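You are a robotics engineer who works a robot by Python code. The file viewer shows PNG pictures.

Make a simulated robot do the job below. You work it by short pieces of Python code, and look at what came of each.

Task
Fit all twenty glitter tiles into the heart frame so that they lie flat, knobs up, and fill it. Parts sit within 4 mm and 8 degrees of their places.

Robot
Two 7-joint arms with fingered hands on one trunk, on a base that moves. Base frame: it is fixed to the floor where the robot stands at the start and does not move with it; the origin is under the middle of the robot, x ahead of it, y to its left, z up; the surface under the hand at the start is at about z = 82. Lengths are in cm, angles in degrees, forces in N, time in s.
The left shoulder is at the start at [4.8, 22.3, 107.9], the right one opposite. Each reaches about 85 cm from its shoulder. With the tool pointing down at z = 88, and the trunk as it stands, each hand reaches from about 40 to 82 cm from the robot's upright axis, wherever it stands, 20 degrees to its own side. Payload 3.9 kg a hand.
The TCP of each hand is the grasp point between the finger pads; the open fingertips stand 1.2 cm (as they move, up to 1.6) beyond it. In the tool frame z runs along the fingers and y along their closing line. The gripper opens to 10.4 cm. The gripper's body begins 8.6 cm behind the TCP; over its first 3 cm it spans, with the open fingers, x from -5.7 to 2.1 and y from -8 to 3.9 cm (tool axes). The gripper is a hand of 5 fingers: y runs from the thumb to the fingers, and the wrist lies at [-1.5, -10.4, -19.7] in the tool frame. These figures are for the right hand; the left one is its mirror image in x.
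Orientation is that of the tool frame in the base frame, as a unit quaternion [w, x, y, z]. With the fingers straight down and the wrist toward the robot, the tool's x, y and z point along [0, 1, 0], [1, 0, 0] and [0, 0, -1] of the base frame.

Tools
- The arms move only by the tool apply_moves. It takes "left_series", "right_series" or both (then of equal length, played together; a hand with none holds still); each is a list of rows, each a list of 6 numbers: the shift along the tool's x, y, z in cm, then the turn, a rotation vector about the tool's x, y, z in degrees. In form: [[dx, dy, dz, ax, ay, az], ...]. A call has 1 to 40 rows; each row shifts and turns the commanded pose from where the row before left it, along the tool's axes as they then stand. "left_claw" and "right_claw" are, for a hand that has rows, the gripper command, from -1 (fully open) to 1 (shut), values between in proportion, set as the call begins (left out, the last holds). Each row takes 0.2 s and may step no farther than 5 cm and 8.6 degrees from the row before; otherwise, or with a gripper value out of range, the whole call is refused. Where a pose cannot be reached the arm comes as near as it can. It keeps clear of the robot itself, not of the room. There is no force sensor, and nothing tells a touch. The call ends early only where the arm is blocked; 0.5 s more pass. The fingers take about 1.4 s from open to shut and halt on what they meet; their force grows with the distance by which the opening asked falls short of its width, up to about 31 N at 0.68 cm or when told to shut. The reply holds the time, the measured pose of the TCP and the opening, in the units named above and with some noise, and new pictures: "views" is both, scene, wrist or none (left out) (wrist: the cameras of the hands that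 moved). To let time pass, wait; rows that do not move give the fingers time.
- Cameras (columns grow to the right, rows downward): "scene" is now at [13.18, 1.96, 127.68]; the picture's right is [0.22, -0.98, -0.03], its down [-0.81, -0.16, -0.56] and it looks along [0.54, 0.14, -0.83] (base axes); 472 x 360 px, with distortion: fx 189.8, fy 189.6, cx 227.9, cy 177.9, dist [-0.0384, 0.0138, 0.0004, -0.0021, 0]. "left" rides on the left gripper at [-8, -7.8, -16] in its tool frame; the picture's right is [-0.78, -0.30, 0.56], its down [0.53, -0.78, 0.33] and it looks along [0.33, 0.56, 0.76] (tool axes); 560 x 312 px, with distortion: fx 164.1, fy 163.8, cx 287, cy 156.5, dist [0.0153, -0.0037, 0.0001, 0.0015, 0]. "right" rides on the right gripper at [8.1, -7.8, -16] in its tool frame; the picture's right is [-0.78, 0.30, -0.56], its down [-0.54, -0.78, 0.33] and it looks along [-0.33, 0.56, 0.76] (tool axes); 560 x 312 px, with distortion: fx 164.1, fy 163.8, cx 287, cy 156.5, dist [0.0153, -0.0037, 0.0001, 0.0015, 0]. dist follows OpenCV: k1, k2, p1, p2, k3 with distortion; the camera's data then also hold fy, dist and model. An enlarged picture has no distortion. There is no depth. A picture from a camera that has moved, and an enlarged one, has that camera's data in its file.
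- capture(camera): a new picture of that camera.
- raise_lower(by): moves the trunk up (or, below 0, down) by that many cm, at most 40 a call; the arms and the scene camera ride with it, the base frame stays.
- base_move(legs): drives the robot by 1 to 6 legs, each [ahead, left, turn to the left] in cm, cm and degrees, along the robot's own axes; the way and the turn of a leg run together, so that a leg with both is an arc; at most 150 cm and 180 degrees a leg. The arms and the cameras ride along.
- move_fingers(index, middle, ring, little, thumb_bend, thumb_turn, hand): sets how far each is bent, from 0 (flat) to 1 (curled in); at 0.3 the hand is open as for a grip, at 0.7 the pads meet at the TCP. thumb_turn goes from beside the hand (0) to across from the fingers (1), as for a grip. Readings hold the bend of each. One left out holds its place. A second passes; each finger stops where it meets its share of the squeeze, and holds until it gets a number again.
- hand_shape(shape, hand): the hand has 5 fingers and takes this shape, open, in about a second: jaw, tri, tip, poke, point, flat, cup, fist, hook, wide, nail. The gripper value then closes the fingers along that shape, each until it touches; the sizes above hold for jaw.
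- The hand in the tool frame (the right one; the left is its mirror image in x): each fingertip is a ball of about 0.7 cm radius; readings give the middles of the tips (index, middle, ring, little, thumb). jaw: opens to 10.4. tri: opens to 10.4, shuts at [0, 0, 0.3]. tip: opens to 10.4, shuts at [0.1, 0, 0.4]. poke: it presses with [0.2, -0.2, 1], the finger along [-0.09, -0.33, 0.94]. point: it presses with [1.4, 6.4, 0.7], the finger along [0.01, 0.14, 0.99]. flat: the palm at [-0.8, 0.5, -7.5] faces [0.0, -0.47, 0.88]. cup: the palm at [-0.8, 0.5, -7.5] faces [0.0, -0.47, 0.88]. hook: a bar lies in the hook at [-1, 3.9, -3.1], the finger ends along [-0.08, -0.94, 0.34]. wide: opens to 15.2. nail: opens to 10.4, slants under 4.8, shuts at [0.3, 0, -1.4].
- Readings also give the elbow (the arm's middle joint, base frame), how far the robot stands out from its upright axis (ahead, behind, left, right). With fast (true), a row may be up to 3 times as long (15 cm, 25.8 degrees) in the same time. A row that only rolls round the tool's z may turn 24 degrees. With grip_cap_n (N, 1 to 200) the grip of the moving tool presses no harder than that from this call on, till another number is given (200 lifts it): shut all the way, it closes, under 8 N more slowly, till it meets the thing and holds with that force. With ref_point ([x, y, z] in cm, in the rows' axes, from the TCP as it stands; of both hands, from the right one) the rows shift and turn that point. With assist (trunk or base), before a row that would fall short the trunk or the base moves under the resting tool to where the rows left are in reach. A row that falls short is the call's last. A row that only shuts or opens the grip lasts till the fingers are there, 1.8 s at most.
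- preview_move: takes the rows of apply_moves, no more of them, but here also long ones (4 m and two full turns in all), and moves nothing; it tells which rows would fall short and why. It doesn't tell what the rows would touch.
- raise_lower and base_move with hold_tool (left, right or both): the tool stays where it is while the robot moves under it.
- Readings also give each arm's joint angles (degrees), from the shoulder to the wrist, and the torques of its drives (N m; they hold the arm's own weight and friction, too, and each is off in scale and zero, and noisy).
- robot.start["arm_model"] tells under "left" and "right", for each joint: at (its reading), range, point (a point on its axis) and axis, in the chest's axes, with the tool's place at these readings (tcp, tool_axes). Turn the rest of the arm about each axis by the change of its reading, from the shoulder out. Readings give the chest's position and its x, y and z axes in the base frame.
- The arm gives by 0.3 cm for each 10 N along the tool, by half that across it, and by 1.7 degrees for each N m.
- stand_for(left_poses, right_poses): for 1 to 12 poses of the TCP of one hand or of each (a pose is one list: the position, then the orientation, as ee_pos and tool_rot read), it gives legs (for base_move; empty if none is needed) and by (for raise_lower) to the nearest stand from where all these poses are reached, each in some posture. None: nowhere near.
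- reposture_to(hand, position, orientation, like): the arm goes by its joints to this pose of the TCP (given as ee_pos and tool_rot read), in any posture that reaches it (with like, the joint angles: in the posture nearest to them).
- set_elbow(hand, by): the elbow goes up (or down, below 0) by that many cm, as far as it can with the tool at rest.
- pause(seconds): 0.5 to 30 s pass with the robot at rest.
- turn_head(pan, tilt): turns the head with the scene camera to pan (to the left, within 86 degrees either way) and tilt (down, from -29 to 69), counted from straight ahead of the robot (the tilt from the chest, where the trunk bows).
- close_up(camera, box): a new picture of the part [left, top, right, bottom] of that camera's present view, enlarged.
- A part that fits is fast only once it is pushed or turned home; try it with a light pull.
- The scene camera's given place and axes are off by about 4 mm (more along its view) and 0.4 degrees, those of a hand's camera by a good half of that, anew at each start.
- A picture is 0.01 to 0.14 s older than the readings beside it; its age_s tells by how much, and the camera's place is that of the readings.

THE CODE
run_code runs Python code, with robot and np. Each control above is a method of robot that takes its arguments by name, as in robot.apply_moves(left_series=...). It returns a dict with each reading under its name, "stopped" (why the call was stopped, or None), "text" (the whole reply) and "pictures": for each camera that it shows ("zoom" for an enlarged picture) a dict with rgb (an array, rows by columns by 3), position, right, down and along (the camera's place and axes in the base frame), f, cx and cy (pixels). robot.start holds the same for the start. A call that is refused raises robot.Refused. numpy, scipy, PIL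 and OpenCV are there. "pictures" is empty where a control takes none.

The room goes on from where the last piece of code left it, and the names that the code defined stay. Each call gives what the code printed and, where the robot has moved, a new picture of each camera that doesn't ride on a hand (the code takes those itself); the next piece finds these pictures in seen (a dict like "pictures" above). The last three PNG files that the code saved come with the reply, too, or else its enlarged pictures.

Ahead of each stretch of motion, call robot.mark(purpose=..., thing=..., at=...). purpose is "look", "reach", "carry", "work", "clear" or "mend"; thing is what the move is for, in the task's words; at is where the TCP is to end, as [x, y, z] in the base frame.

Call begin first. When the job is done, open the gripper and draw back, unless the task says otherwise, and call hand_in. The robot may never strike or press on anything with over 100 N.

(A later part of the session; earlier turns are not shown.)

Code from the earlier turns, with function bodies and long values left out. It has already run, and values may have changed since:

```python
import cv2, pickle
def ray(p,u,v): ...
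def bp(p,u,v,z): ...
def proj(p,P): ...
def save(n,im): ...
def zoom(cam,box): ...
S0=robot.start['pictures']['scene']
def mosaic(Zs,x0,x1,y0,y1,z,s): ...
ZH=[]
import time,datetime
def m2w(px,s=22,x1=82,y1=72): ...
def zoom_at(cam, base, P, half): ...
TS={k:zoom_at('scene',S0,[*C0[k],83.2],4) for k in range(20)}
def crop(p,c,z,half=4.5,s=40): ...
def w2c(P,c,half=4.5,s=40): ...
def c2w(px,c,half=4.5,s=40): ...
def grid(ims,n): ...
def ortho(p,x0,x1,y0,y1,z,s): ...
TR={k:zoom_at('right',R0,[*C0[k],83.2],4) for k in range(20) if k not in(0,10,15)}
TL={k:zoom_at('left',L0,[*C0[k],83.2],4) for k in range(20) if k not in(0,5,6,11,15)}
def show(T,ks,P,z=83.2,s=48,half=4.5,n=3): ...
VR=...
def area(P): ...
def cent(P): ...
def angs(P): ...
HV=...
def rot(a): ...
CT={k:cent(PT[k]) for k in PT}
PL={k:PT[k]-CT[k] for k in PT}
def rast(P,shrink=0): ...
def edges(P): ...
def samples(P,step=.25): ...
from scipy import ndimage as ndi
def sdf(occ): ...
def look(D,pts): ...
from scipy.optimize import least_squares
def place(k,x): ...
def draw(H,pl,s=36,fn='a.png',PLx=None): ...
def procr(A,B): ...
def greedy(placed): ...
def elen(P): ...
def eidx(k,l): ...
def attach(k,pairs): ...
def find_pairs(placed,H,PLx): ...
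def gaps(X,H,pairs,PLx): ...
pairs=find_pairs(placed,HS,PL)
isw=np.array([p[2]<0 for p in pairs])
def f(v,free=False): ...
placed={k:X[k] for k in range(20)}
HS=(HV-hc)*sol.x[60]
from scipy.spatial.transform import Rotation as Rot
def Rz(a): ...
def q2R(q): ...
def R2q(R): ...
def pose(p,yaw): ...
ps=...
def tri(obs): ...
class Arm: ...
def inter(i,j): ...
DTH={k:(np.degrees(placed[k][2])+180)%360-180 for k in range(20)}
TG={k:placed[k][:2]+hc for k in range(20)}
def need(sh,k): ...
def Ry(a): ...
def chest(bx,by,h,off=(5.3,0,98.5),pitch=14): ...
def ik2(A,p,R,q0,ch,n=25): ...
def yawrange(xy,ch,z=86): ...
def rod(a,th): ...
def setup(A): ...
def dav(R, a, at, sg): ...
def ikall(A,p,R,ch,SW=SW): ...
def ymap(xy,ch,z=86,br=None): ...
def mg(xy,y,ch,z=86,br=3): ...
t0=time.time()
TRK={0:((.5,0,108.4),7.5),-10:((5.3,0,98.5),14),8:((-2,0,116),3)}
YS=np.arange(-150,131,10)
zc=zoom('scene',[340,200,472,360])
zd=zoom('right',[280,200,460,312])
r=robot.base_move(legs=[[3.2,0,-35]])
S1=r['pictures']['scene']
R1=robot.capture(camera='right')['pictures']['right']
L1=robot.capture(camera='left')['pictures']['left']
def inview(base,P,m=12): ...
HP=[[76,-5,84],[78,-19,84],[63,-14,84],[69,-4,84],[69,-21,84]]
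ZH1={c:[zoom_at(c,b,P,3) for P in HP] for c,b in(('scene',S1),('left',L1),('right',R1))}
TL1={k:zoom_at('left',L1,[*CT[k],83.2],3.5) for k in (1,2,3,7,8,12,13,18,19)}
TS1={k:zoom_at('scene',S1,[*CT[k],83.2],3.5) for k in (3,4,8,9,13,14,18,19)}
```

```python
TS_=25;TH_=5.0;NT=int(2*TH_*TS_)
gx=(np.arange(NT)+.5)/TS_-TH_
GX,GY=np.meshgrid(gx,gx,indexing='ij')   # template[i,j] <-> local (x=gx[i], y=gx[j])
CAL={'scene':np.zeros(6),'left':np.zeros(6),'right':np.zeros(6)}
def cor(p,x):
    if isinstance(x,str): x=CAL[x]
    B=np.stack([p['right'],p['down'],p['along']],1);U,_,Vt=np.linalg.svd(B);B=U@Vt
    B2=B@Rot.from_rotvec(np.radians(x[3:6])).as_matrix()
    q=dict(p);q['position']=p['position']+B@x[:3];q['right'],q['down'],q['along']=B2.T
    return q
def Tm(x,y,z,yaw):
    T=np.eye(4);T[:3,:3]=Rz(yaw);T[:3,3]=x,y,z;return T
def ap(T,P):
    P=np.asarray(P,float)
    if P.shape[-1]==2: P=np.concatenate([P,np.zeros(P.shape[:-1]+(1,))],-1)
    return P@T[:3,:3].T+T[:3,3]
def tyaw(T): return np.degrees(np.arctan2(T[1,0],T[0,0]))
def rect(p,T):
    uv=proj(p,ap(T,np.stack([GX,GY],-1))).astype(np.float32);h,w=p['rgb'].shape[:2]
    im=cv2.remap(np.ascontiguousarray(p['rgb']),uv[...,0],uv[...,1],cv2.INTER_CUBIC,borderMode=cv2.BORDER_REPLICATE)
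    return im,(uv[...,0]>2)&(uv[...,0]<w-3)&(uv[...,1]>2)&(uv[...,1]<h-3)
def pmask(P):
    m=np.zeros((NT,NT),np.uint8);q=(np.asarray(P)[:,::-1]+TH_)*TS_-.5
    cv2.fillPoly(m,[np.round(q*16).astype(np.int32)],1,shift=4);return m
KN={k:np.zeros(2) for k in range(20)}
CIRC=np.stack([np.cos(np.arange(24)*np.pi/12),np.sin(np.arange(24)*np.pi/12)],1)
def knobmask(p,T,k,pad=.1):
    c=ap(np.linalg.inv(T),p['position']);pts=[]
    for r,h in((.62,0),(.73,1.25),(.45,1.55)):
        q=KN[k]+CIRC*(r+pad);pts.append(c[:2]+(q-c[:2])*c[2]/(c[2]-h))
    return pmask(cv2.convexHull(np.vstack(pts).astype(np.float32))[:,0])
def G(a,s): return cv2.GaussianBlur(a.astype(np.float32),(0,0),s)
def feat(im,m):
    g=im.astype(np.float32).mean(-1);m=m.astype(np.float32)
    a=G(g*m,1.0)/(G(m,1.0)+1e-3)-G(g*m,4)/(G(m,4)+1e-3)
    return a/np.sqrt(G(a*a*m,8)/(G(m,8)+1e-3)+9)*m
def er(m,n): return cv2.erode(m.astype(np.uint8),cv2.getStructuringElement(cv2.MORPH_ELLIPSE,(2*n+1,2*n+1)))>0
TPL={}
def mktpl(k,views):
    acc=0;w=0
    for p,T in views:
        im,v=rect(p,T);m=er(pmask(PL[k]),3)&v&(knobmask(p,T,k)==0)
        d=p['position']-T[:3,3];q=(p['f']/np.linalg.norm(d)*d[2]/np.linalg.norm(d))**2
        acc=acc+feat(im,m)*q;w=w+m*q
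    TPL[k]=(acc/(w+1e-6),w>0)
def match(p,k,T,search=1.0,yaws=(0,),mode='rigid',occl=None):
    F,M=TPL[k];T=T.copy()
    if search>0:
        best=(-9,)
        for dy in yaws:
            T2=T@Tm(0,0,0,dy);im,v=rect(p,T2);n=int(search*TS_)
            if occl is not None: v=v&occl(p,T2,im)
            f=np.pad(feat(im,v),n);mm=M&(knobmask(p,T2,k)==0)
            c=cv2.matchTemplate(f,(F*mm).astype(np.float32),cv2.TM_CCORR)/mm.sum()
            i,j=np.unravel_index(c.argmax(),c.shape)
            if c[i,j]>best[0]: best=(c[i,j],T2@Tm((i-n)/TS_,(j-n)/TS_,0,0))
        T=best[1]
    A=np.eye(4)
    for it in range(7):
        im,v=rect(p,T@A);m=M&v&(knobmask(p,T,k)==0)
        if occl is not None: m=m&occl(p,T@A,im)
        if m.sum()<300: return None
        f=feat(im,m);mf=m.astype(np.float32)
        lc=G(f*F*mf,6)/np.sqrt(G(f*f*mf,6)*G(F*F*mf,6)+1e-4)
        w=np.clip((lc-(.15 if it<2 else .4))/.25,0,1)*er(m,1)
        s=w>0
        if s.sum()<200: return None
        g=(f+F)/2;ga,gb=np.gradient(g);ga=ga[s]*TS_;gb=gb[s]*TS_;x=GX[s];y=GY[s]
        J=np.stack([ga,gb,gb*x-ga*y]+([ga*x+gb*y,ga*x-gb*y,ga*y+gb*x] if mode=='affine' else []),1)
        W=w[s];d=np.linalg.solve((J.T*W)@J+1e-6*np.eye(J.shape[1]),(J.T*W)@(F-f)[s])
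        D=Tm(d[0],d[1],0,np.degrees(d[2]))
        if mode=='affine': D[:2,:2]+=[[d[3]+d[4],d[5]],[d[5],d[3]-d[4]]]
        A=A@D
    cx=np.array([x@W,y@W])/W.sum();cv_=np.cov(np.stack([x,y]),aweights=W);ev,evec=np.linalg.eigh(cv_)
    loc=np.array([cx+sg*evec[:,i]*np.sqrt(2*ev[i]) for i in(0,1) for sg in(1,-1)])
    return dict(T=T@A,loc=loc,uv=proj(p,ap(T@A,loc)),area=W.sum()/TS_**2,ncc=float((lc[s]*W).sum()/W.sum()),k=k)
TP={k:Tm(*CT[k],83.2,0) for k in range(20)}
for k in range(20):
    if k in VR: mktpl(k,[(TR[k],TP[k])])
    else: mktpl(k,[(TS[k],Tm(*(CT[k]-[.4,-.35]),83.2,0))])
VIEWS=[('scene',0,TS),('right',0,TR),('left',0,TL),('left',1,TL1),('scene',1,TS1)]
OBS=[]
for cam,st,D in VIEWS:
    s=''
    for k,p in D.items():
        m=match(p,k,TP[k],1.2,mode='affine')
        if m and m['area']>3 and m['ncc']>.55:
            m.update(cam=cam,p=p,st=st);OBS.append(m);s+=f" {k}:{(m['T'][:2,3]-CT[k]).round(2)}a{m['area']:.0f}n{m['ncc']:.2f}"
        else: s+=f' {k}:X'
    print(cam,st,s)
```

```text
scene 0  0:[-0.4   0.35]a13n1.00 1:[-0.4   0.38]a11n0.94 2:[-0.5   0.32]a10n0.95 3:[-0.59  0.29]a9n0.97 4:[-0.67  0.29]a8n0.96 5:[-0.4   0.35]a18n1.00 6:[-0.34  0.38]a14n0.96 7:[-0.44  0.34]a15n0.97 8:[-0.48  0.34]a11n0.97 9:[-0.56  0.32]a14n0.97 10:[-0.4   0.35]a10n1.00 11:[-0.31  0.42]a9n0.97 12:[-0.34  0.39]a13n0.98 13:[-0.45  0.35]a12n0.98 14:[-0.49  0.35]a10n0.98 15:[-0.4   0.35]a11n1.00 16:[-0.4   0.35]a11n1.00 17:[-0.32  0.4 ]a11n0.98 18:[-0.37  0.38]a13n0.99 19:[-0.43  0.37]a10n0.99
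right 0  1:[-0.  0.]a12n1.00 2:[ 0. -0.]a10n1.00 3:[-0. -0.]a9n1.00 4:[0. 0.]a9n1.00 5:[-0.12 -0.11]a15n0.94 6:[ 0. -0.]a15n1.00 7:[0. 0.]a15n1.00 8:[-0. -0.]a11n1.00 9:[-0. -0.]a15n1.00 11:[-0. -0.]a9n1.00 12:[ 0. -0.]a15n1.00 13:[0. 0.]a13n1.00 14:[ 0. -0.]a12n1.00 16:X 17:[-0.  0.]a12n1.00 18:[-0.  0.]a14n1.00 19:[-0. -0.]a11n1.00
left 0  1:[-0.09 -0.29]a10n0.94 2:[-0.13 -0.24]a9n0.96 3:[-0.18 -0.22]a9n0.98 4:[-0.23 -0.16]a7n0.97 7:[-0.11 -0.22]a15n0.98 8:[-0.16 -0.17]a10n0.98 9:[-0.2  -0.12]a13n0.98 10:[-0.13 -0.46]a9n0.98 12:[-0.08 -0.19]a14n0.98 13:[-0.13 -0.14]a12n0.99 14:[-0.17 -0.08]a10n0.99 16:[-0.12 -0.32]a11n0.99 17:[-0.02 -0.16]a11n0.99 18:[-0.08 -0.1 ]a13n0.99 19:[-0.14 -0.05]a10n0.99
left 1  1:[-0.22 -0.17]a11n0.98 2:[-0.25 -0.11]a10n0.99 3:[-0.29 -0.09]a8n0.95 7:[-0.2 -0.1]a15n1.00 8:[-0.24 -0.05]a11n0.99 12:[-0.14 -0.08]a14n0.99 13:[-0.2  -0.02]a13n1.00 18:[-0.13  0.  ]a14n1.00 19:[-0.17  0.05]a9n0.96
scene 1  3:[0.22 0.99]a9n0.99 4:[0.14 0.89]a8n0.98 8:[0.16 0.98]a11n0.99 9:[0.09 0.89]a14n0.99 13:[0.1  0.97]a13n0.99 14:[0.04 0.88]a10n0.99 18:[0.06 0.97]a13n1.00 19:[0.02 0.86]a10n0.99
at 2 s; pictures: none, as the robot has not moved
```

```python
def offset(P,w):
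    e=np.roll(P,-1,0)-P;e/=np.linalg.norm(e,axis=1)[:,None];n=np.stack([e[:,1],-e[:,0]],1);m=np.roll(n,1,0)
    return P+w*(n+m)/(1+(n*m).sum(1))[:,None]
def heart0(a,w=0):
    # local: x from tip to notch, origin at the middle of the square; order as HV
    h=a/np.sqrt(2);R=a/2;cl=np.array([h/2,h/2]);V=[]
    for i in range(1,10): t=np.radians(-45+20*i);V.append(cl+R*np.array([np.cos(t),np.sin(t)]))
    V.append(np.array([-h,0]));V+=[v*[1,-1] for v in V[:9][::-1]];V.append(np.array([h,0]))
    return offset(np.array(V),w)
x=procr(heart0(14.55),HV);print(x,np.abs(heart0(14.55)@rot(x[2]).T+x[:2]-HV).max())
HPAR=np.array([x[0],x[1],84.,np.degrees(x[2]),14.55,0.,.78])  # x,y,ztop,yaw,a,w,depth
def hpoly(hp): return ap(Tm(*hp[:4]),heart0(hp[4],hp[5]))
def samp(p,P):
    uv=proj(p,P);h,w=p['rgb'].shape[:2]
    ok=(uv[...,0]>2)&(uv[...,0]<w-3)&(uv[...,1]>2)&(uv[...,1]<h-3)&((P-p['position'])@p['along']>1)
    c=np.stack([ndi.map_coordinates(p['rgb'][...,i].astype(np.float32),[uv[...,1],uv[...,0]],order=1,mode='nearest') for i in range(3)],-1)
    return c,ok
def rimobs(p,hp,rng=.3):
    # edge of the dark floor: the wall's foot where the wall shows, else the rim's top
    H=hpoly(hp);out=[];o=np.arange(-rng-.12,rng+.121,.015)
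    for i,(a,b) in enumerate(edges(H)):
        L=np.linalg.norm(b-a);t=(b-a)/L;n=np.array([t[1],-t[0],0]);c=p['position']-(a+b)/2
        wv=-(c@n)/c[2]*hp[6]
        if -.02<wv<.2: continue
        lev=1 if wv>0 else 0
        ns=max(2,int(L/1.2))
        for j in range(ns):
            s=.25+(L-.5)*(j+np.linspace(0,1,14))/ns
            P=a+s[:,None,None]*t+o[None,:,None]*n-[0,0,lev*hp[6]]
            col,ok=samp(p,P)
            if not ok.all(): continue
            col=col.mean(0);g=col[:,:2].mean(1);d=ndi.gaussian_filter1d(g,2,order=1)
            sc=d*(np.roll(g,7)<75)*(np.roll(col[:,2]-col[:,1],9)>0);sc[:8]=0;sc[-8:]=0
            m=sc.argmax()
            if sc[m]<1.5 or m<=8 or m>=len(o)-9 or not(col[m+7,0]>col[m+7,2]): continue
            off=o[m]+.015*.5*(d[m-1]-d[m+1])/min(-1e-6,d[m-1]-2*d[m]+d[m+1])
            out.append((i,lev,proj(p,a+s.mean()*t+off*n-[0,0,lev*hp[6]])))
    return out
def rimres(p,ob,hp):
    H=hpoly(hp)[:,:2];e=np.roll(H,-1,0)-H;e/=np.linalg.norm(e,axis=1)[:,None];n=np.stack([e[:,1],-e[:,0]],1)
    i=np.array([o[0] for o in ob]);lev=np.array([o[1] for o in ob]);uv=np.array([o[2] for o in ob])
    P=bp(p,uv[:,0],uv[:,1],hp[2]-lev*hp[6])[:,:2]
    return ((P-H[i])*n[i]).sum(1)
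def rimfit(ps,hp,rngs=(.8,.3,.15)):
    hp=hp.copy()
    for rng in rngs:
        obs=[(p,rimobs(p,hp,rng)) for p in ps];obs=[o for o in obs if o[1]]
        def f(v): h=hp.copy();h[[0,1,3]]+=v;return np.concatenate([rimres(p,o,h) for p,o in obs])
        s=least_squares(f,np.zeros(3),loss='soft_l1',f_scale=.04);hp[[0,1,3]]+=s.x
    return hp,obs,s.fun
ROBS=[]
for cam,st,ps in [('scene',0,ZH)]+[(c,1,ZH1[c]) for c in ZH1]:
    hp,obs,res=rimfit(ps,HPAR,(.8,.3,.25));print(cam,st,hp.round(2),len(res),res.std().round(3))
    ROBS+=[dict(cam=cam,st=st,p=p,ob=o) for p,o in obs]
CI={'scene':0,'left':1,'right':2}
def BA(OBS,ROBS,verbose=True):
    global HPAR,ZT
    keys=sorted({(o['cam'],o['st']) for o in OBS+ROBS},key=str);ki={k:i for i,k in enumerate(keys)}
    ks=sorted({o['k'] for o in OBS});kk={k:i for i,k in enumerate(ks)}
    def unpack(v):
        a=18;b=a+6*len(keys);c=b+7
        return v[:18].reshape(3,6),v[a:b].reshape(-1,6),v[b:c],v[c],v[c+1:].reshape(-1,6)
    def tp(o,t,z):
        A=np.array([[1+t[3]+t[4],t[5]],[t[5],1+t[3]-t[4]]]);return np.c_[o['loc']@A.T@rot(np.radians(t[2])).T+t[:2],np.full(4,z)]
    def f(v,parts=False):
        cal,nz,hp,z,tt=unpack(v);r1=[];r2=[];cache={}
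        def cp(o):
            key=(o['cam'],o['st']);
            if key not in cache: cache[key]=cor(o['p'],cal[CI[o['cam']]]+nz[ki[key]])
            q=dict(o['p']);q.update({a:cache[key][a] for a in('position','right','down','along')});return q
        for o in OBS: r1.append((proj(cp(o),tp(o,tt[kk[o['k']]],z))-o['uv']).ravel()/.35)
        for o in ROBS: r2.append(rimres(cp(o),o['ob'],hp)/.025)
        pri=np.r_[(cal/np.array([[.3,.3,.4,.3,.3,.3],[.17,.17,.22,.17,.17,.17],[.17,.17,.22,.17,.17,.17]])).ravel(),(nz/[.03,.03,.03,.05,.05,.05]).ravel(),hp[5]/.3,(tt[:,3:]/.02).ravel()]
        if parts: return np.concatenate(r1)*.35,np.concatenate(r2)*.025
        return np.r_[np.concatenate(r1),np.concatenate(r2),pri]
    v0=np.r_[np.array([CAL[c] for c in CI]).ravel(),np.zeros(6*len(keys)),HPAR,ZT,np.array([[*TP[k][:2,3],tyaw(TP[k]),0,0,0] for k in ks]).ravel()]
    s=least_squares(f,v0,loss='soft_l1',f_scale=2.5,x_scale='jac',max_nfev=12)
    cal,nz,hp,z,tt=unpack(s.x);sd=unpack(np.sqrt(np.diag(np.linalg.inv(s.jac.T@s.jac))))
    r1,r2=f(s.x,True)
    if verbose:
        print('px rms',r1.std().round(2),'rim rms',r2.std().round(3));print(cal.round(2));print(sd[0].round(2))
        for k in keys: print(k,nz[ki[k]].round(3))
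        print('heart',hp.round(3),sd[2].round(3));print('ztile',round(z,3),sd[3].round(3),'scale',tt[:,3].round(3))
    return dict(cal=cal,nz={k:nz[ki[k]] for k in keys},hp=hp,z=z,tt={k:tt[kk[k]] for k in ks})
ZT=83.2
np.set_printoptions(suppress=True,linewidth=170)
t0=time.time();B=BA(OBS,ROBS);print(time.time()-t0)
```

```text
[ 68.57861438 -14.1737961    0.36673065] 0.24130497537325724
scene 0 [ 68.66 -14.15  84.    20.89  14.55   0.     0.78] 90 0.043
scene 1 [ 69.13 -14.24  84.    21.15  14.55   0.     0.78] 100 0.053
left 1 [ 69.07 -14.66  84.    21.29  14.55   0.     0.78] 140 0.076
Traceback (most recent call last):
  File "code25", line 54, in <module>
    hp,obs,res=rimfit(ps,HPAR,(.8,.3,.25));print(cam,st,hp.round(2),len(res),res.std().round(3))
               ~~~~~~^^^^^^^^^^^^^^^^^^^^^
  File "code25", line 50, in rimfit
    s=least_squares(f,np.zeros(3),loss='soft_l1',f_scale=.04);hp[[0,1,3]]+=s.x
  File "code25", line 49, in f
    def f(v): h=hp.copy();h[[0,1,3]]+=v;return np.concatenate([rimres(p,o,h) for p,o in obs])
                                               ~~~~~~~~~~~~~~^^^^^^^^^^^^^^^^^^^^^^^^^^^^^^^^
ValueError: need at least one array to concatenate
at 2 s; pictures: none, as the robot has not moved
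```

```python
for p in ZH1['right']:
    print({k:v for k,v in p.items() if k!='rgb'});print(len(rimobs(p,HPAR,.8)))
p=ZH1['right'][2];H=hpoly(HPAR);a,b=H[8],H[9];t=(b-a)/np.linalg.norm(b-a);n=np.array([t[1],-t[0],0])
print(samp(p,(a+t*10)+np.arange(-1,1,.1)[:,None]*n))
```

```text
{'position': array([ 39.42, -11.22, 130.36]), 'right': array([-0.2038, -0.8043,  0.5581]), 'down': array([-0.9442,  0.0109, -0.329 ]), 'along': array([ 0.2586, -0.594 , -0.7617]), 'f': 987.7, 'cx': 1201.1, 'cy': 618.0, 'age_s': 0.051}
7
{'position': array([ 39.42, -11.22, 130.36]), 'right': array([-0.2038, -0.8043,  0.5581]), 'down': array([-0.9442,  0.0109, -0.329 ]), 'along': array([ 0.2586, -0.594 , -0.7617]), 'f': 986.2, 'cx': 822.1, 'cy': 575.7, 'age_s': 0.051}
4
{'position': array([ 39.42, -11.22, 130.36]), 'right': array([-0.2038, -0.8043,  0.5581]), 'down': array([-0.9442,  0.0109, -0.329 ]), 'along': array([ 0.2586, -0.594 , -0.7617]), 'f': 984.6, 'cx': 929.1, 'cy': 317.2, 'age_s': 0.051}
11
{'position': array([ 39.42, -11.22, 130.36]), 'right': array([-0.2038, -0.8043,  0.5581]), 'down': array([-0.9442,  0.0109, -0.329 ]), 'along': array([ 0.2586, -0.594 , -0.7617]), 'f': 987.7, 'cx': 1242.6, 'cy': 477.9, 'age_s': 0.051}
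8
{'position': array([ 39.42, -11.22, 130.36]), 'right': array([-0.2038, -0.8043,  0.5581]), 'down': array([-0.9442,  0.0109, -0.329 ]), 'along': array([ 0.2586, -0.594 , -0.7617]), 'f': 984.6, 'cx': 764.6, 'cy': 414.2, 'age_s': 0.051}
12
(array([[ 48.17168 ,  45.377304,  45.818916],
       [154.42    , 148.84149 , 135.50157 ],
       [179.49947 , 172.99893 , 156.49947 ],
       [176.90489 , 170.8544  , 153.8544  ],
       [177.4002  , 170.80132 , 152.80132 ],
       [177.19295 , 170.58856 , 152.64899 ],
       [175.75104 , 169.10793 , 150.62218 ],
       [173.96872 , 167.40738 , 147.45284 ],
       [172.84879 , 167.03648 , 144.862   ],
       [172.29906 , 165.48853 , 143.85014 ],
       [172.      , 165.      , 143.22903 ],
       [170.9787  , 163.8659  , 142.11624 ],
       [169.89397 , 161.98018 , 140.89397 ],
       [169.07549 , 161.08582 , 139.08667 ],
       [168.18672 , 160.18672 , 138.18672 ],
       [169.23015 , 161.85378 , 139.23015 ],
       [169.06415 , 161.91777 , 139.83554 ],
       [168.6193  , 161.13963 , 138.44547 ],
       [167.21117 , 159.52689 , 134.92766 ],
       [167.7996  , 158.29018 , 134.78075 ]], dtype=float32), array([ True,  True,  True,  True,  True,  True,  True,  True,  True,
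        True,  True,  True,  True,  True,  True,  True,  True,  True,
        True,  True]))
at 2 s; pictures: none, as the robot has not moved
```

```python
def rimobs(p,hp,rng=.3):
    H=hpoly(hp);out=[];o=np.arange(-rng-.12,rng+.121,.015)
    for i,(a,b) in enumerate(edges(H)):
        L=np.linalg.norm(b-a);t=(b-a)/L;n=np.array([t[1],-t[0],0]);c=p['position']-(a+b)/2
        wv=-(c@n)/c[2]*hp[6]
        if -.02<wv<.2: continue
        lev=1 if wv>0 else 0
        ns=max(2,int(L/1.2))
        for j in range(ns):
            s=.25+(L-.5)*(j+np.linspace(0,1,14))/ns
            P=a+s[:,None,None]*t+o[None,:,None]*n-[0,0,lev*hp[6]]
            col,ok=samp(p,P)
            if not ok.all(): continue
            col=col.mean(0);g=col[:,:2].mean(1);d=ndi.gaussian_filter1d(g,2,order=1)
            sc=d*(np.roll(g,7)<75)*(np.roll(col[:,2]-col[:,1],9)>-4);sc[:8]=0;sc[-8:]=0
            m=sc.argmax()
            if sc[m]<1.2 or m<=8 or m>=len(o)-9 or not(col[m+7,0]>col[m+7,2]): continue
            off=o[m]+.015*.5*(d[m-1]-d[m+1])/min(-1e-6,d[m-1]-2*d[m]+d[m+1])
            out.append((i,lev,proj(p,a+s.mean()*t+off*n-[0,0,lev*hp[6]])))
    return out
ROBS=[]
for cam,st,ps,d in [('scene',0,ZH,(0,0)),('scene',1,ZH1['scene'],(.5,0)),('left',1,ZH1['left'],(.5,-.5)),('right',1,ZH1['right'],(.85,-.5))]:
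    h0=HPAR.copy();h0[:2]+=d
    hp,obs,res=rimfit(ps,h0,(.4,.25,.25));print(cam,st,hp.round(2),len(res),res.std().round(3))
    ROBS+=[dict(cam=cam,st=st,p=p,ob=o) for p,o in obs]
CI={'scene':0,'left':1,'right':2}
def BA(OBS,ROBS,verbose=True,sn=(.03,.05)):
    keys=sorted({(o['cam'],o['st']) for o in OBS+ROBS},key=str);ki={k:i for i,k in enumerate(keys)}
    ks=sorted({o['k'] for o in OBS});kk={k:i for i,k in enumerate(ks)}
    def unpack(v):
        a=18;b=a+6*len(keys);c=b+7
        return v[:18].reshape(3,6),v[a:b].reshape(-1,6),v[b:c],v[c],v[c+1:].reshape(-1,6)
    def tp(o,t,z):
        A=np.array([[1+t[3]+t[4],t[5]],[t[5],1+t[3]-t[4]]]);return np.c_[o['loc']@A.T@rot(np.radians(t[2])).T+t[:2],np.full(4,z)]
    def f(v,parts=False):
        cal,nz,hp,z,tt=unpack(v);r1=[];r2=[];cache={}
        def cp(o):
            key=(o['cam'],o['st']);
            if key not in cache: cache[key]=cor(o['p'],cal[CI[o['cam']]]+nz[ki[key]])
            q=dict(o['p']);q.update({a:cache[key][a] for a in('position','right','down','along')});return q
        for o in OBS: r1.append((proj(cp(o),tp(o,tt[kk[o['k']]],z))-o['uv']).ravel()/.35)
        for o in ROBS: r2.append(rimres(cp(o),o['ob'],hp)/.025)
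        pri=np.r_[(cal/np.array([[.3,.3,.4,.3,.3,.3],[.17,.17,.22,.17,.17,.17],[.17,.17,.22,.17,.17,.17]])).ravel(),(nz/np.repeat(sn,3)).ravel(),hp[5]/.3,(tt[:,3:]/.02).ravel()]
        if parts: return np.concatenate(r1)*.35,np.concatenate(r2)*.025
        return np.r_[np.concatenate(r1),np.concatenate(r2),pri]
    v0=np.r_[np.array([CAL[c] for c in CI]).ravel(),np.zeros(6*len(keys)),HPAR,ZT,np.array([[*TP[k][:2,3],tyaw(TP[k]),0,0,0] for k in ks]).ravel()]
    s=least_squares(f,v0,x_scale='jac',max_nfev=4)
    s=least_squares(f,s.x,loss='soft_l1',f_scale=2.5,x_scale='jac',max_nfev=8)
    cal,nz,hp,z,tt=unpack(s.x);sd=unpack(np.sqrt(np.diag(np.linalg.inv(s.jac.T@s.jac))))
    r1,r2=f(s.x,True)
    if verbose:
        print('px rms',r1.std().round(2),'rim rms',r2.std().round(3));print(cal.round(2));print(sd[0].round(2))
        for k in keys: print(k,nz[ki[k]].round(3))
        print('heart',hp.round(3),sd[2].round(3));print('ztile',round(z,3),sd[3].round(3),'scale',tt[:,3].round(3))
    return dict(cal=cal,nz={k:nz[ki[k]] for k in keys},hp=hp,z=z,tt={k:tt[kk[k]] for k in ks})
ZT=83.2
np.set_printoptions(suppress=True,linewidth=170)
t0=time.time();B=BA(OBS,ROBS);print(time.time()-t0)
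```

```text
scene 0 [ 68.66 -14.14  84.    20.88  14.55   0.     0.78] 91 0.044
scene 1 [ 69.13 -14.24  84.    21.14  14.55   0.     0.78] 100 0.062
Traceback (most recent call last):
  File "code27", line 25, in <module>
    hp,obs,res=rimfit(ps,h0,(.4,.25,.25));print(cam,st,hp.round(2),len(res),res.std().round(3))
               ~~~~~~^^^^^^^^^^^^^^^^^^^^
  File "code25", line 50, in rimfit
    s=least_squares(f,np.zeros(3),loss='soft_l1',f_scale=.04);hp[[0,1,3]]+=s.x
  File "code25", line 49, in f
    def f(v): h=hp.copy();h[[0,1,3]]+=v;return np.concatenate([rimres(p,o,h) for p,o in obs])
                                               ~~~~~~~~~~~~~~^^^^^^^^^^^^^^^^^^^^^^^^^^^^^^^^
ValueError: need at least one array to concatenate
at 2 s; pictures: none, as the robot has not moved
```

```python
print(cam,h0)
for rng in(.8,.4,.25):
    print([len(rimobs(p,h0,rng)) for p in ps])
p=ps[2];H=hpoly(h0);a,b=H[8],H[9];t=(b-a)/np.linalg.norm(b-a);n=np.array([t[1],-t[0],0])
print(samp(p,(a+t*10)+np.arange(-1,1,.1)[:,None]*n)[0].round())
im=ortho(p,56,86,-28,2,84,20)[0].copy()
cv2.polylines(im,[np.round(np.stack([(2-H[:,1])*20,(86-H[:,0])*20],-1)).astype(np.int32)],True,(0,255,0))
save('a.png',im)
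```

```text
left [ 69.07861438 -14.6737961   84.          21.01211853  14.55
   0.           0.78      ]
[23, 30, 26, 23, 32]
[24, 31, 31, 23, 32]
[18, 31, 29, 22, 29]
[[ 48.  47.  61.]
 [ 47.  45.  60.]
 [ 47.  45.  60.]
 [ 46.  45.  58.]
 [ 45.  44.  57.]
 [ 46.  44.  57.]
 [ 45.  43.  56.]
 [ 43.  42.  55.]
 [ 42.  41.  54.]
 [ 42.  41.  53.]
 [ 43.  43.  52.]
 [118. 120. 120.]
 [175. 176. 167.]
 [172. 173. 162.]
 [173. 174. 161.]
 [173. 174. 161.]
 [171. 172. 158.]
 [168. 169. 154.]
 [168. 168. 152.]
 [167. 167. 152.]]
at 2 s; pictures: a.png
```

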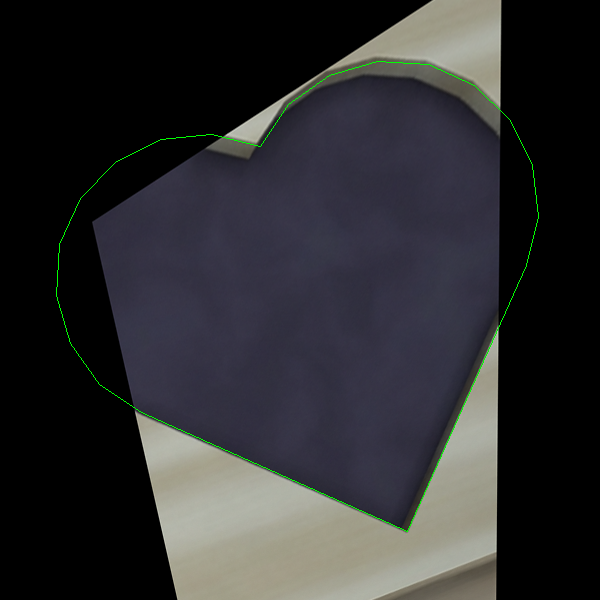

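```python
def rimobs(p,hp,rng=.3):
    H=hpoly(hp);out=[];o=np.arange(-rng-.12,rng+.121,.015)
    for i,(a,b) in enumerate(edges(H)):
        L=np.linalg.norm(b-a);t=(b-a)/L;n=np.array([t[1],-t[0],0]);c=p['position']-(a+b)/2
        wv=-(c@n)/c[2]*hp[6]
        if -.02<wv<.2: continue
        lev=1 if wv>0 else 0
        ns=max(2,int(L/1.2))
        for j in range(ns):
            s=.25+(L-.5)*(j+np.linspace(0,1,14))/ns
            P=a+s[:,None,None]*t+o[None,:,None]*n-[0,0,lev*hp[6]]
            col,ok=samp(p,P)
            if not ok.all(): continue
            col=col.mean(0);g=col[:,:2].mean(1);d=ndi.gaussian_filter1d(g,2,order=1)
            sc=d*(np.roll(g,7)<75)*(np.roll(col[:,2]-col[:,1],9)>-4)*(d>=np.roll(d,1))*(d>np.roll(d,-1));sc[:8]=0;sc[-8:]=0
            m=sc.argmax()
            if sc[m]<1.2 or not(col[m+7,0]>col[m+7,2]): continue
            off=o[m]+.015*.5*(d[m-1]-d[m+1])/min(-1e-6,d[m-1]-2*d[m]+d[m+1])
            out.append((i,lev,proj(p,a+s.mean()*t+off*n-[0,0,lev*hp[6]])))
    return out
ROBS=[]
for cam,st,ps,d in [('scene',0,ZH,(0,0)),('scene',1,ZH1['scene'],(.5,0)),('left',1,ZH1['left'],(.5,-.5)),('right',1,ZH1['right'],(.85,-.5))]:
    h0=HPAR.copy();h0[:2]+=d
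    hp,obs,res=rimfit(ps,h0,(.4,.25,.25));print(cam,st,hp.round(2),len(res),res.std().round(3))
    ROBS+=[dict(cam=cam,st=st,p=p,ob=o) for p,o in obs]
CI={'scene':0,'left':1,'right':2}
def BA(OBS,ROBS,verbose=True,sn=(.03,.05)):
    keys=sorted({(o['cam'],o['st']) for o in OBS+ROBS},key=str);ki={k:i for i,k in enumerate(keys)}
    ks=sorted({o['k'] for o in OBS});kk={k:i for i,k in enumerate(ks)}
    def unpack(v):
        a=18;b=a+6*len(keys);c=b+7
        return v[:18].reshape(3,6),v[a:b].reshape(-1,6),v[b:c],v[c],v[c+1:].reshape(-1,6)
    def tp(o,t,z):
        A=np.array([[1+t[3]+t[4],t[5]],[t[5],1+t[3]-t[4]]]);return np.c_[o['loc']@A.T@rot(np.radians(t[2])).T+t[:2],np.full(4,z)]
    def f(v,parts=False):
        cal,nz,hp,z,tt=unpack(v);r1=[];r2=[];cache={}
        def cp(o):
            key=(o['cam'],o['st']);
            if key not in cache: cache[key]=cor(o['p'],cal[CI[o['cam']]]+nz[ki[key]])
            q=dict(o['p']);q.update({a:cache[key][a] for a in('position','right','down','along')});return q
        for o in OBS: r1.append((proj(cp(o),tp(o,tt[kk[o['k']]],z))-o['uv']).ravel()/.35)
        for o in ROBS: r2.append(rimres(cp(o),o['ob'],hp)/.025)
        pri=np.r_[(cal/np.array([[.3,.3,.4,.3,.3,.3],[.17,.17,.22,.17,.17,.17],[.17,.17,.22,.17,.17,.17]])).ravel(),(nz/np.repeat(sn,3)).ravel(),hp[5]/.3,(tt[:,3:]/.02).ravel()]
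        if parts: return np.concatenate(r1)*.35,np.concatenate(r2)*.025
        return np.r_[np.concatenate(r1),np.concatenate(r2),pri]
    v0=np.r_[np.array([CAL[c] for c in CI]).ravel(),np.zeros(6*len(keys)),HPAR,ZT,np.array([[*TP[k][:2,3],tyaw(TP[k]),0,0,0] for k in ks]).ravel()]
    s=least_squares(f,v0,x_scale='jac',max_nfev=4)
    s=least_squares(f,s.x,loss='soft_l1',f_scale=2.5,x_scale='jac',max_nfev=8)
    cal,nz,hp,z,tt=unpack(s.x);sd=unpack(np.sqrt(np.diag(np.linalg.inv(s.jac.T@s.jac))))
    r1,r2=f(s.x,True)
    if verbose:
        print('px rms',r1.std().round(2),'rim rms',r2.std().round(3));print(cal.round(2));print(sd[0].round(2))
        for k in keys: print(k,nz[ki[k]].round(3))
        print('heart',hp.round(3),sd[2].round(3));print('ztile',round(z,3),sd[3].round(3),'scale',tt[:,3].round(3))
    return dict(cal=cal,nz={k:nz[ki[k]] for k in keys},hp=hp,z=z,tt={k:tt[kk[k]] for k in ks})
ZT=83.2
np.set_printoptions(suppress=True,linewidth=170)
t0=time.time();B=BA(OBS,ROBS);print(time.time()-t0)
```

```text
scene 0 [ 68.66 -14.14  84.    20.88  14.55   0.     0.78] 91 0.044
scene 1 [ 69.13 -14.23  84.    21.18  14.55   0.     0.78] 104 0.068
left 1 [ 69.08 -14.66  84.    21.28  14.55   0.     0.78] 143 0.069
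right 1 [ 69.35 -14.72  84.    21.35  14.55   0.     0.78] 53 0.062
px rms 0.09 rim rms 0.017
[[-0.04 -0.18  0.15  0.21  0.42 -0.17]
 [-0.2  -0.12 -0.03 -0.05  0.03 -0.11]
 [-0.22  0.    0.12 -0.04  0.1   0.07]]
[[0.05 0.09 0.12 0.04 0.07 0.09]
 [0.11 0.09 0.14 0.07 0.06 0.08]
 [0.1  0.11 0.13 0.08 0.07 0.09]]
('left', 0) [ 0.018 -0.004  0.007 -0.057  0.012 -0.016]
('left', 1) [-0.025  0.    -0.008  0.051 -0.009  0.007]
('right', 0) [-0.016 -0.009 -0.018  0.042 -0.02   0.03 ]
('right', 1) [ 0.009  0.01   0.02  -0.047  0.028 -0.023]
('scene', 0) [-0.004 -0.007 -0.015  0.01   0.005 -0.007]
('scene', 1) [ 0.003  0.006  0.016 -0.004  0.005  0.003]
heart [ 69.349 -14.649  84.166  21.239  14.712   0.035   0.774] [0.193 0.132 0.194 0.105 0.046 0.014 0.016]
ztile 83.323 0.195 scale [-0.005 -0.006 -0.006 -0.005 -0.006 -0.007 -0.006 -0.006 -0.006 -0.006 -0.008 -0.006 -0.007 -0.007 -0.006 -0.009 -0.008 -0.007 -0.008 -0.007]
27.31233263015747
at 2 s; pictures: none, as the robot has not moved
```

```python
def applyBA(B):
    global HPAR,ZT
    for c in CI: CAL[c]=B['cal'][CI[c]].copy()
    HPAR=B['hp'].copy();ZT=B['z']
    for k,t in B['tt'].items():
        A=np.array([[1+t[3]+t[4],t[5]],[t[5],1+t[3]-t[4]]]);PL[k]=PL[k]@A.T;KN[k]=KN[k]@A.T
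        TP[k]=Tm(t[0],t[1],ZT,t[2])
        for o in OBS:
            if o['k']==k: o['loc']=o['loc']@A.T
    for o in OBS:
        o['pc']=cor(o['p'],CAL[o['cam']]+B['nz'][(o['cam'],o['st'])])
        o['Tv']=Tm(0,0,ZT,0);x=procr(o['loc'],bp(o['pc'],o['uv'][:,0],o['uv'][:,1],ZT)[:,:2]);o['Tv']=Tm(x[0],x[1],ZT,np.degrees(x[2]))
    for k in B['tt']: mktpl(k,[(o['pc'],o['Tv']) for o in OBS if o['k']==k and o['area']>.8*max(q['area'] for q in OBS if q['k']==k)])
applyBA(B)
def edgepts(p,T,k,P):
    out=[];o=np.arange(-.4,.33,.01);km=knobmask(p,T,k,.2)
    for i,(a,b) in enumerate(edges(P)):
        L=np.linalg.norm(b-a)
        if L<.6: continue
        t=(b-a)/L;n=np.array([t[1],-t[0]]);ns=max(2,int(L/.9))
        for j in range(ns):
            s=.17+(L-.34)*(j+np.linspace(0,1,25))/ns
            Q=a+s[:,None,None]*t+o[None,:,None]*n
            ij=np.clip(((Q+TH_)*TS_).astype(int),0,NT-1)
            if km[ij[...,0],ij[...,1]][:,15:].any(): continue
            col,ok=samp(p,ap(T,Q))
            if not ok.all(): continue
            col=col.mean(0);wd=col[o>.17].mean(0);ci=col[(o<-.13)].mean(0)
            if not(wd[0]>wd[1]>wd[2] and 1.15<wd[0]/wd[2]<1.75 and wd[0]/wd[1]<1.25): continue
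            u=ci-wd*(ci@wd)/(wd@wd)
            if np.linalg.norm(u)<12: continue
            sc=ndi.gaussian_filter1d(col@u/(u@u),1)
            m=np.where((sc>.5)&(o<.22))[0]
            if len(m)==0: continue
            m=m[-1];off=o[m]+.01*(sc[m]-.5)/max(1e-6,sc[m]-sc[m+1])
            if abs(off)<.2: out.append((i,*(a+s.mean()*t+off*n)))
    return out
def refine_poly(k,views,prior=.08):
    P=PL[k].copy();P0_=P.copy()
    for it in range(2):
        E=[];W=[]
        for p,T in views:
            e=edgepts(p,T,k,P);d=p['position']-T[:3,3];E+=e;W+=[p['f']/np.linalg.norm(d)*d[2]/np.linalg.norm(d)/15]*len(e)
        E=np.array(E);W=np.array(W);i=E[:,0].astype(int)
        def f(v):
            Q=v.reshape(-1,2);e=np.roll(Q,-1,0)-Q;e/=np.linalg.norm(e,axis=1)[:,None];n=np.stack([e[:,1],-e[:,0]],1)
            d=Q-P0_;sh=elen(P0_)<.6
            return np.r_[((E[:,1:]-Q[i])*n[i]).sum(1)/.025*W,(d/prior).ravel(),((d-np.roll(d,-1,0))[sh]/.04).ravel()]
        s=least_squares(f,P.ravel(),loss='soft_l1');P=s.x.reshape(-1,2)
    return P,len(E),np.median(np.abs(s.fun[:len(E)]/W))*.025
# short edges that the layout shows: 0 has one to 7 and a short one to 15; keep them for now
PLn={}
for k in range(20):
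    PLn[k],n,e=refine_poly(k,[(o['pc'],o['Tv']) for o in OBS if o['k']==k]);print(k,n,round(e,3),np.linalg.norm(PLn[k]-PL[k],axis=1).round(2),cent(PLn[k]).round(2))
def showT(ks,Pn,pick=None,n=4,s=40,half=4.5):
    ims=[]
    for k in ks:
        os_=[o for o in OBS if o['k']==k];o=max(os_,key=lambda o:o['area']*(o['pc']['position'][2]-83)/np.linalg.norm(o['pc']['position']-TP[k][:3,3])**2)
        c=o['Tv'][:2,3];im=crop(o['pc'],c,ZT,half,s).copy()
        cv2.polylines(im,[np.round(w2c(ap(o['Tv'],Pn[k]),c,half,s)*16).astype(np.int32)],True,(0,255,0),1,cv2.LINE_AA,4)
        cv2.putText(im,str(k),(5,25),0,.8,(255,255,255),2);ims.append(im)
    return grid(ims,n)
save('a.png',showT(range(12),PLn));save('b.png',showT(range(12,20),PLn))
```

```text
0 15 0.012 [0.08 0.04 0.03 0.02 0.   0.03] [-0.03  0.03]
1 61 0.004 [0.03 0.04 0.05 0.01 0.05] [0.01 0.01]
2 48 0.02 [0.04 0.03 0.13 0.01 0.17] [-0.05  0.01]
3 50 0.006 [0.03 0.01 0.09 0.01 0.04] [-0.01  0.01]
4 54 0.006 [0.02 0.08 0.16 0.13 0.02 0.01] [-0.04  0.02]
5 26 0.015 [0.04 0.05 0.12 0.01 0.07 0.06] [0.   0.03]
6 30 0.007 [0.01 0.01 0.06 0.03 0.01 0.03 0.06 0.07] [-0.02  0.03]
7 69 0.005 [0.03 0.02 0.13 0.   0.02 0.03] [-0.02  0.02]
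8 65 0.004 [0.04 0.08 0.03 0.   0.   0.  ] [-0.    0.03]
9 58 0.003 [0.05 0.06 0.04 0.01 0.06 0.02] [-0.01  0.03]
10 23 0.006 [0.07 0.14 0.05 0.05] [-0.01  0.04]
11 27 0.004 [0.03 0.04 0.07 0.06 0.05] [-0.03 -0.  ]
12 62 0.004 [0.06 0.01 0.03 0.02 0.07 0.04 0.03] [0.01 0.03]
13 89 0.016 [0.07 0.02 0.08 0.06 0.03 0.05] [0. 0.]
14 63 0.012 [0.02 0.03 0.16 0.13 0.03] [-0.01 -0.01]
15 14 0.009 [0.06 0.07 0.18 0.03 0.07] [-0.03  0.05]
16 27 0.005 [0.11 0.12 0.05 0.04 0.05] [-0.    0.04]
17 48 0.004 [0.02 0.05 0.05 0.04 0.01 0.04 0.02] [-0.03 -0.02]
18 80 0.006 [0.02 0.1  0.08 0.11 0.02] [0.03 0.03]
19 75 0.012 [0.09 0.04 0.07 0.14 0.15 0.14 0.06] [-0.04  0.06]
at 2 s; pictures: a.png, b.png
```

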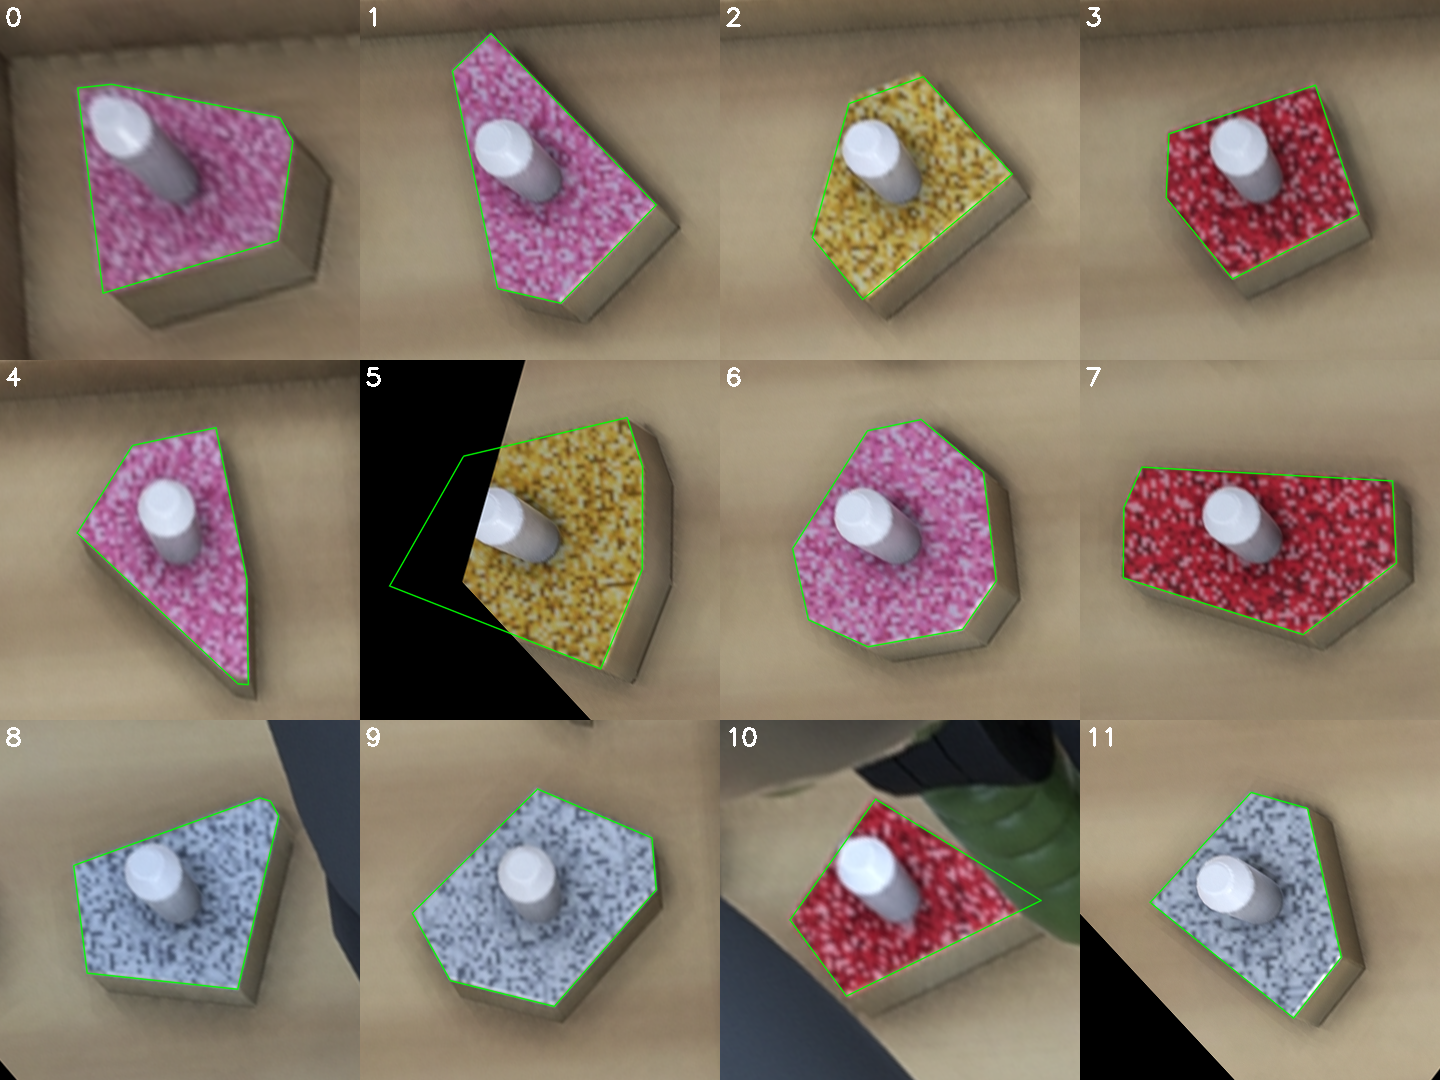

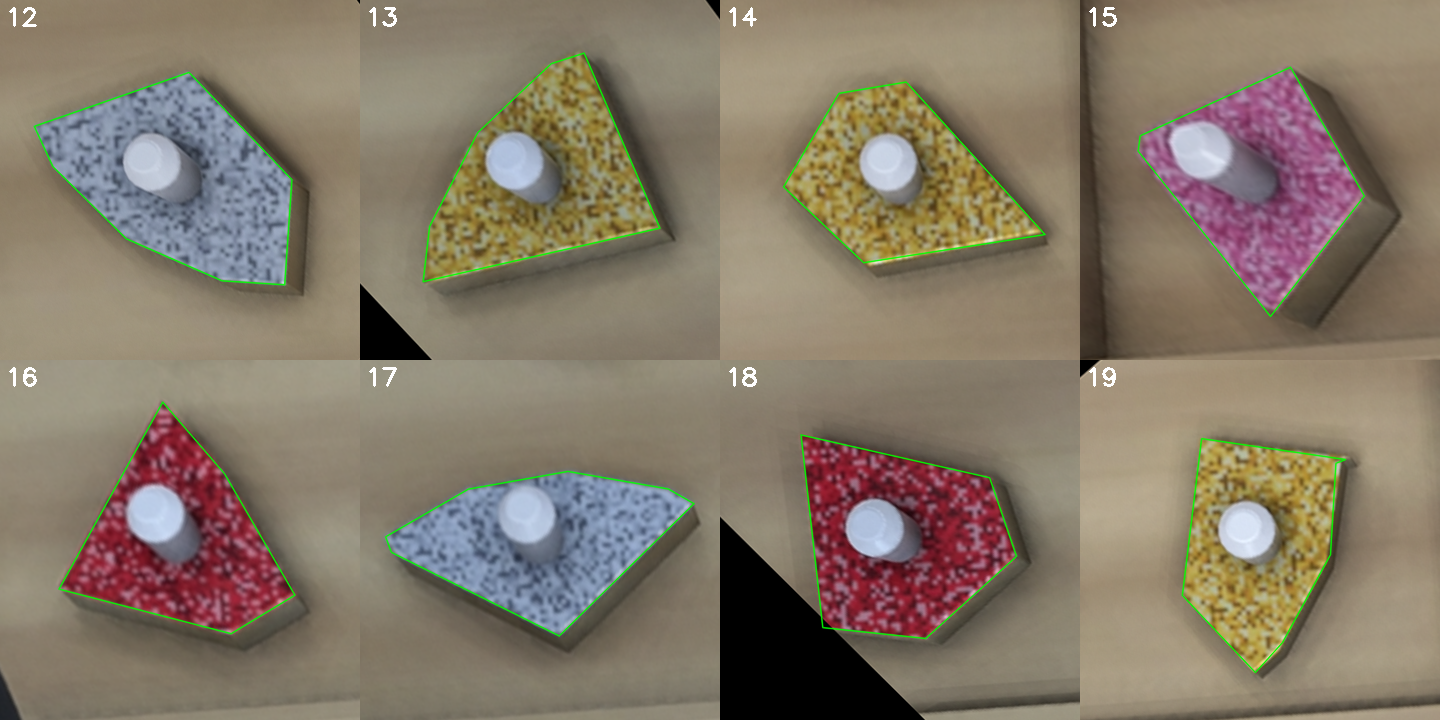

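```python
GOLD=(2,5,13,14,19)
PM={k:(PL[k]*.7+PLn[k]*.3 if k in GOLD else PLn[k]) for k in range(20)}
# places in the heart's own frame
x=procr(HS,heart0(HPAR[4],HPAR[5]))
XH=np.array([np.r_[rot(x[2])@placed[k][:2]+x[:2],placed[k][2]+x[2]] for k in range(20)])
HW=heart0(HPAR[4],HPAR[5])
def f(v):
    g=gaps(v[:60].reshape(20,3),HW,pairs,PM);return (g-np.where(isw,v[61],v[60])[:,None]).ravel()
s=least_squares(f,np.r_[XH.ravel(),.12,.1],loss='soft_l1',f_scale=.04);print('rigid',s.x[60:],s.fun.std());XH=s.x[:60].reshape(20,3)
def vres(v,full=False):
    X=v[:60].reshape(20,3);S=v[60:100].reshape(20,2);g,w=v[100:102];out=[]
    Ps={k:PM[k]@rot(X[k,2]).T+X[k,:2] for k in range(20)}
    for k,i,j,m in pairs:
        P=Ps[k][[i,(i+1)%len(Ps[k])]];P=P+(P.mean(0)-P)*.3
        if j>=0: n=S[j]-S[k];n=n/np.linalg.norm(n);d=((S[j]+S[k])/2-P)@n-g/2
        else: c,d_=HW[m],HW[(m+1)%20];u=(d_-c)/np.linalg.norm(d_-c);d=(c-P)@np.array([u[1],-u[0]])-w
        out.append(d*min(1,np.sqrt(elen(PM[k])[i]/2.5)))
    return np.array(out) if full else np.concatenate(out)
s=least_squares(vres,np.r_[XH.ravel(),XH[:,:2].ravel(),.12,.1],loss='soft_l1',f_scale=.03);print('voronoi',s.x[100:],s.fun.std())
VS_=s.x.copy();R_=vres(s.x,True)
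for k in range(20): print(k,[(p[2],float(r.mean().round(2))) for p,r in zip(pairs,R_) if p[0]==k])
```

```text
rigid [0.10203459 0.05305779] 0.018707248224934997
voronoi [0.10182801 0.05602631] 0.012945674629962814
0 [(9, -0.01), (18, -0.01), (19, -0.0), (-1, -0.03), (13, -0.01)]
1 [(10, 0.0), (6, -0.01), (2, -0.01), (-1, -0.0), (-1, -0.02)]
2 [(3, 0.01), (4, 0.0), (-1, 0.02), (1, -0.0), (6, 0.03)]
3 [(14, -0.01), (4, -0.0), (2, 0.0), (6, -0.01), (9, 0.0)]
4 [(3, -0.0), (14, -0.0), (-1, -0.0), (-1, -0.0), (2, -0.0)]
5 [(15, 0.0), (16, 0.02), (-1, 0.01), (-1, 0.0), (-1, -0.0), (12, 0.02)]
6 [(3, 0.0), (2, -0.0), (1, 0.0), (10, 0.0), (11, -0.0), (8, 0.0), (18, -0.0), (9, 0.01)]
7 [(-1, -0.0), (17, -0.01), (14, 0.01), (9, -0.01), (13, -0.0), (-1, -0.0)]
8 [(6, 0.0), (11, -0.01), (16, 0.0), (18, -0.0)]
9 [(7, 0.0), (14, -0.01), (3, 0.0), (6, -0.01), (18, -0.0), (0, -0.01)]
10 [(6, 0.01), (1, 0.01), (-1, 0.01), (11, 0.01)]
11 [(-1, -0.01), (16, 0.01), (8, -0.01), (6, -0.0), (10, 0.0)]
12 [(-1, 0.0), (-1, -0.01), (-1, 0.0), (-1, 0.0), (19, -0.0), (15, -0.0), (5, 0.0)]
13 [(-1, -0.0), (-1, -0.0), (-1, 0.01), (7, 0.0), (0, 0.0), (-1, 0.0)]
14 [(9, -0.01), (7, 0.01), (17, -0.01), (4, 0.0), (3, 0.0)]
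15 [(18, 0.0), (5, 0.01), (12, -0.0), (19, 0.01)]
16 [(8, 0.01), (11, -0.0), (-1, 0.01), (-1, 0.0), (5, 0.0)]
17 [(14, -0.01), (7, -0.01), (-1, 0.0), (-1, -0.0), (-1, -0.01), (-1, -0.0)]
18 [(0, 0.01), (9, -0.01), (6, 0.01), (8, -0.0), (15, -0.0)]
19 [(12, 0.01), (-1, 0.02), (-1, 0.0), (-1, 0.02), (0, 0.02), (15, 0.01)]
at 2 s; pictures: none, as the robot has not moved
```

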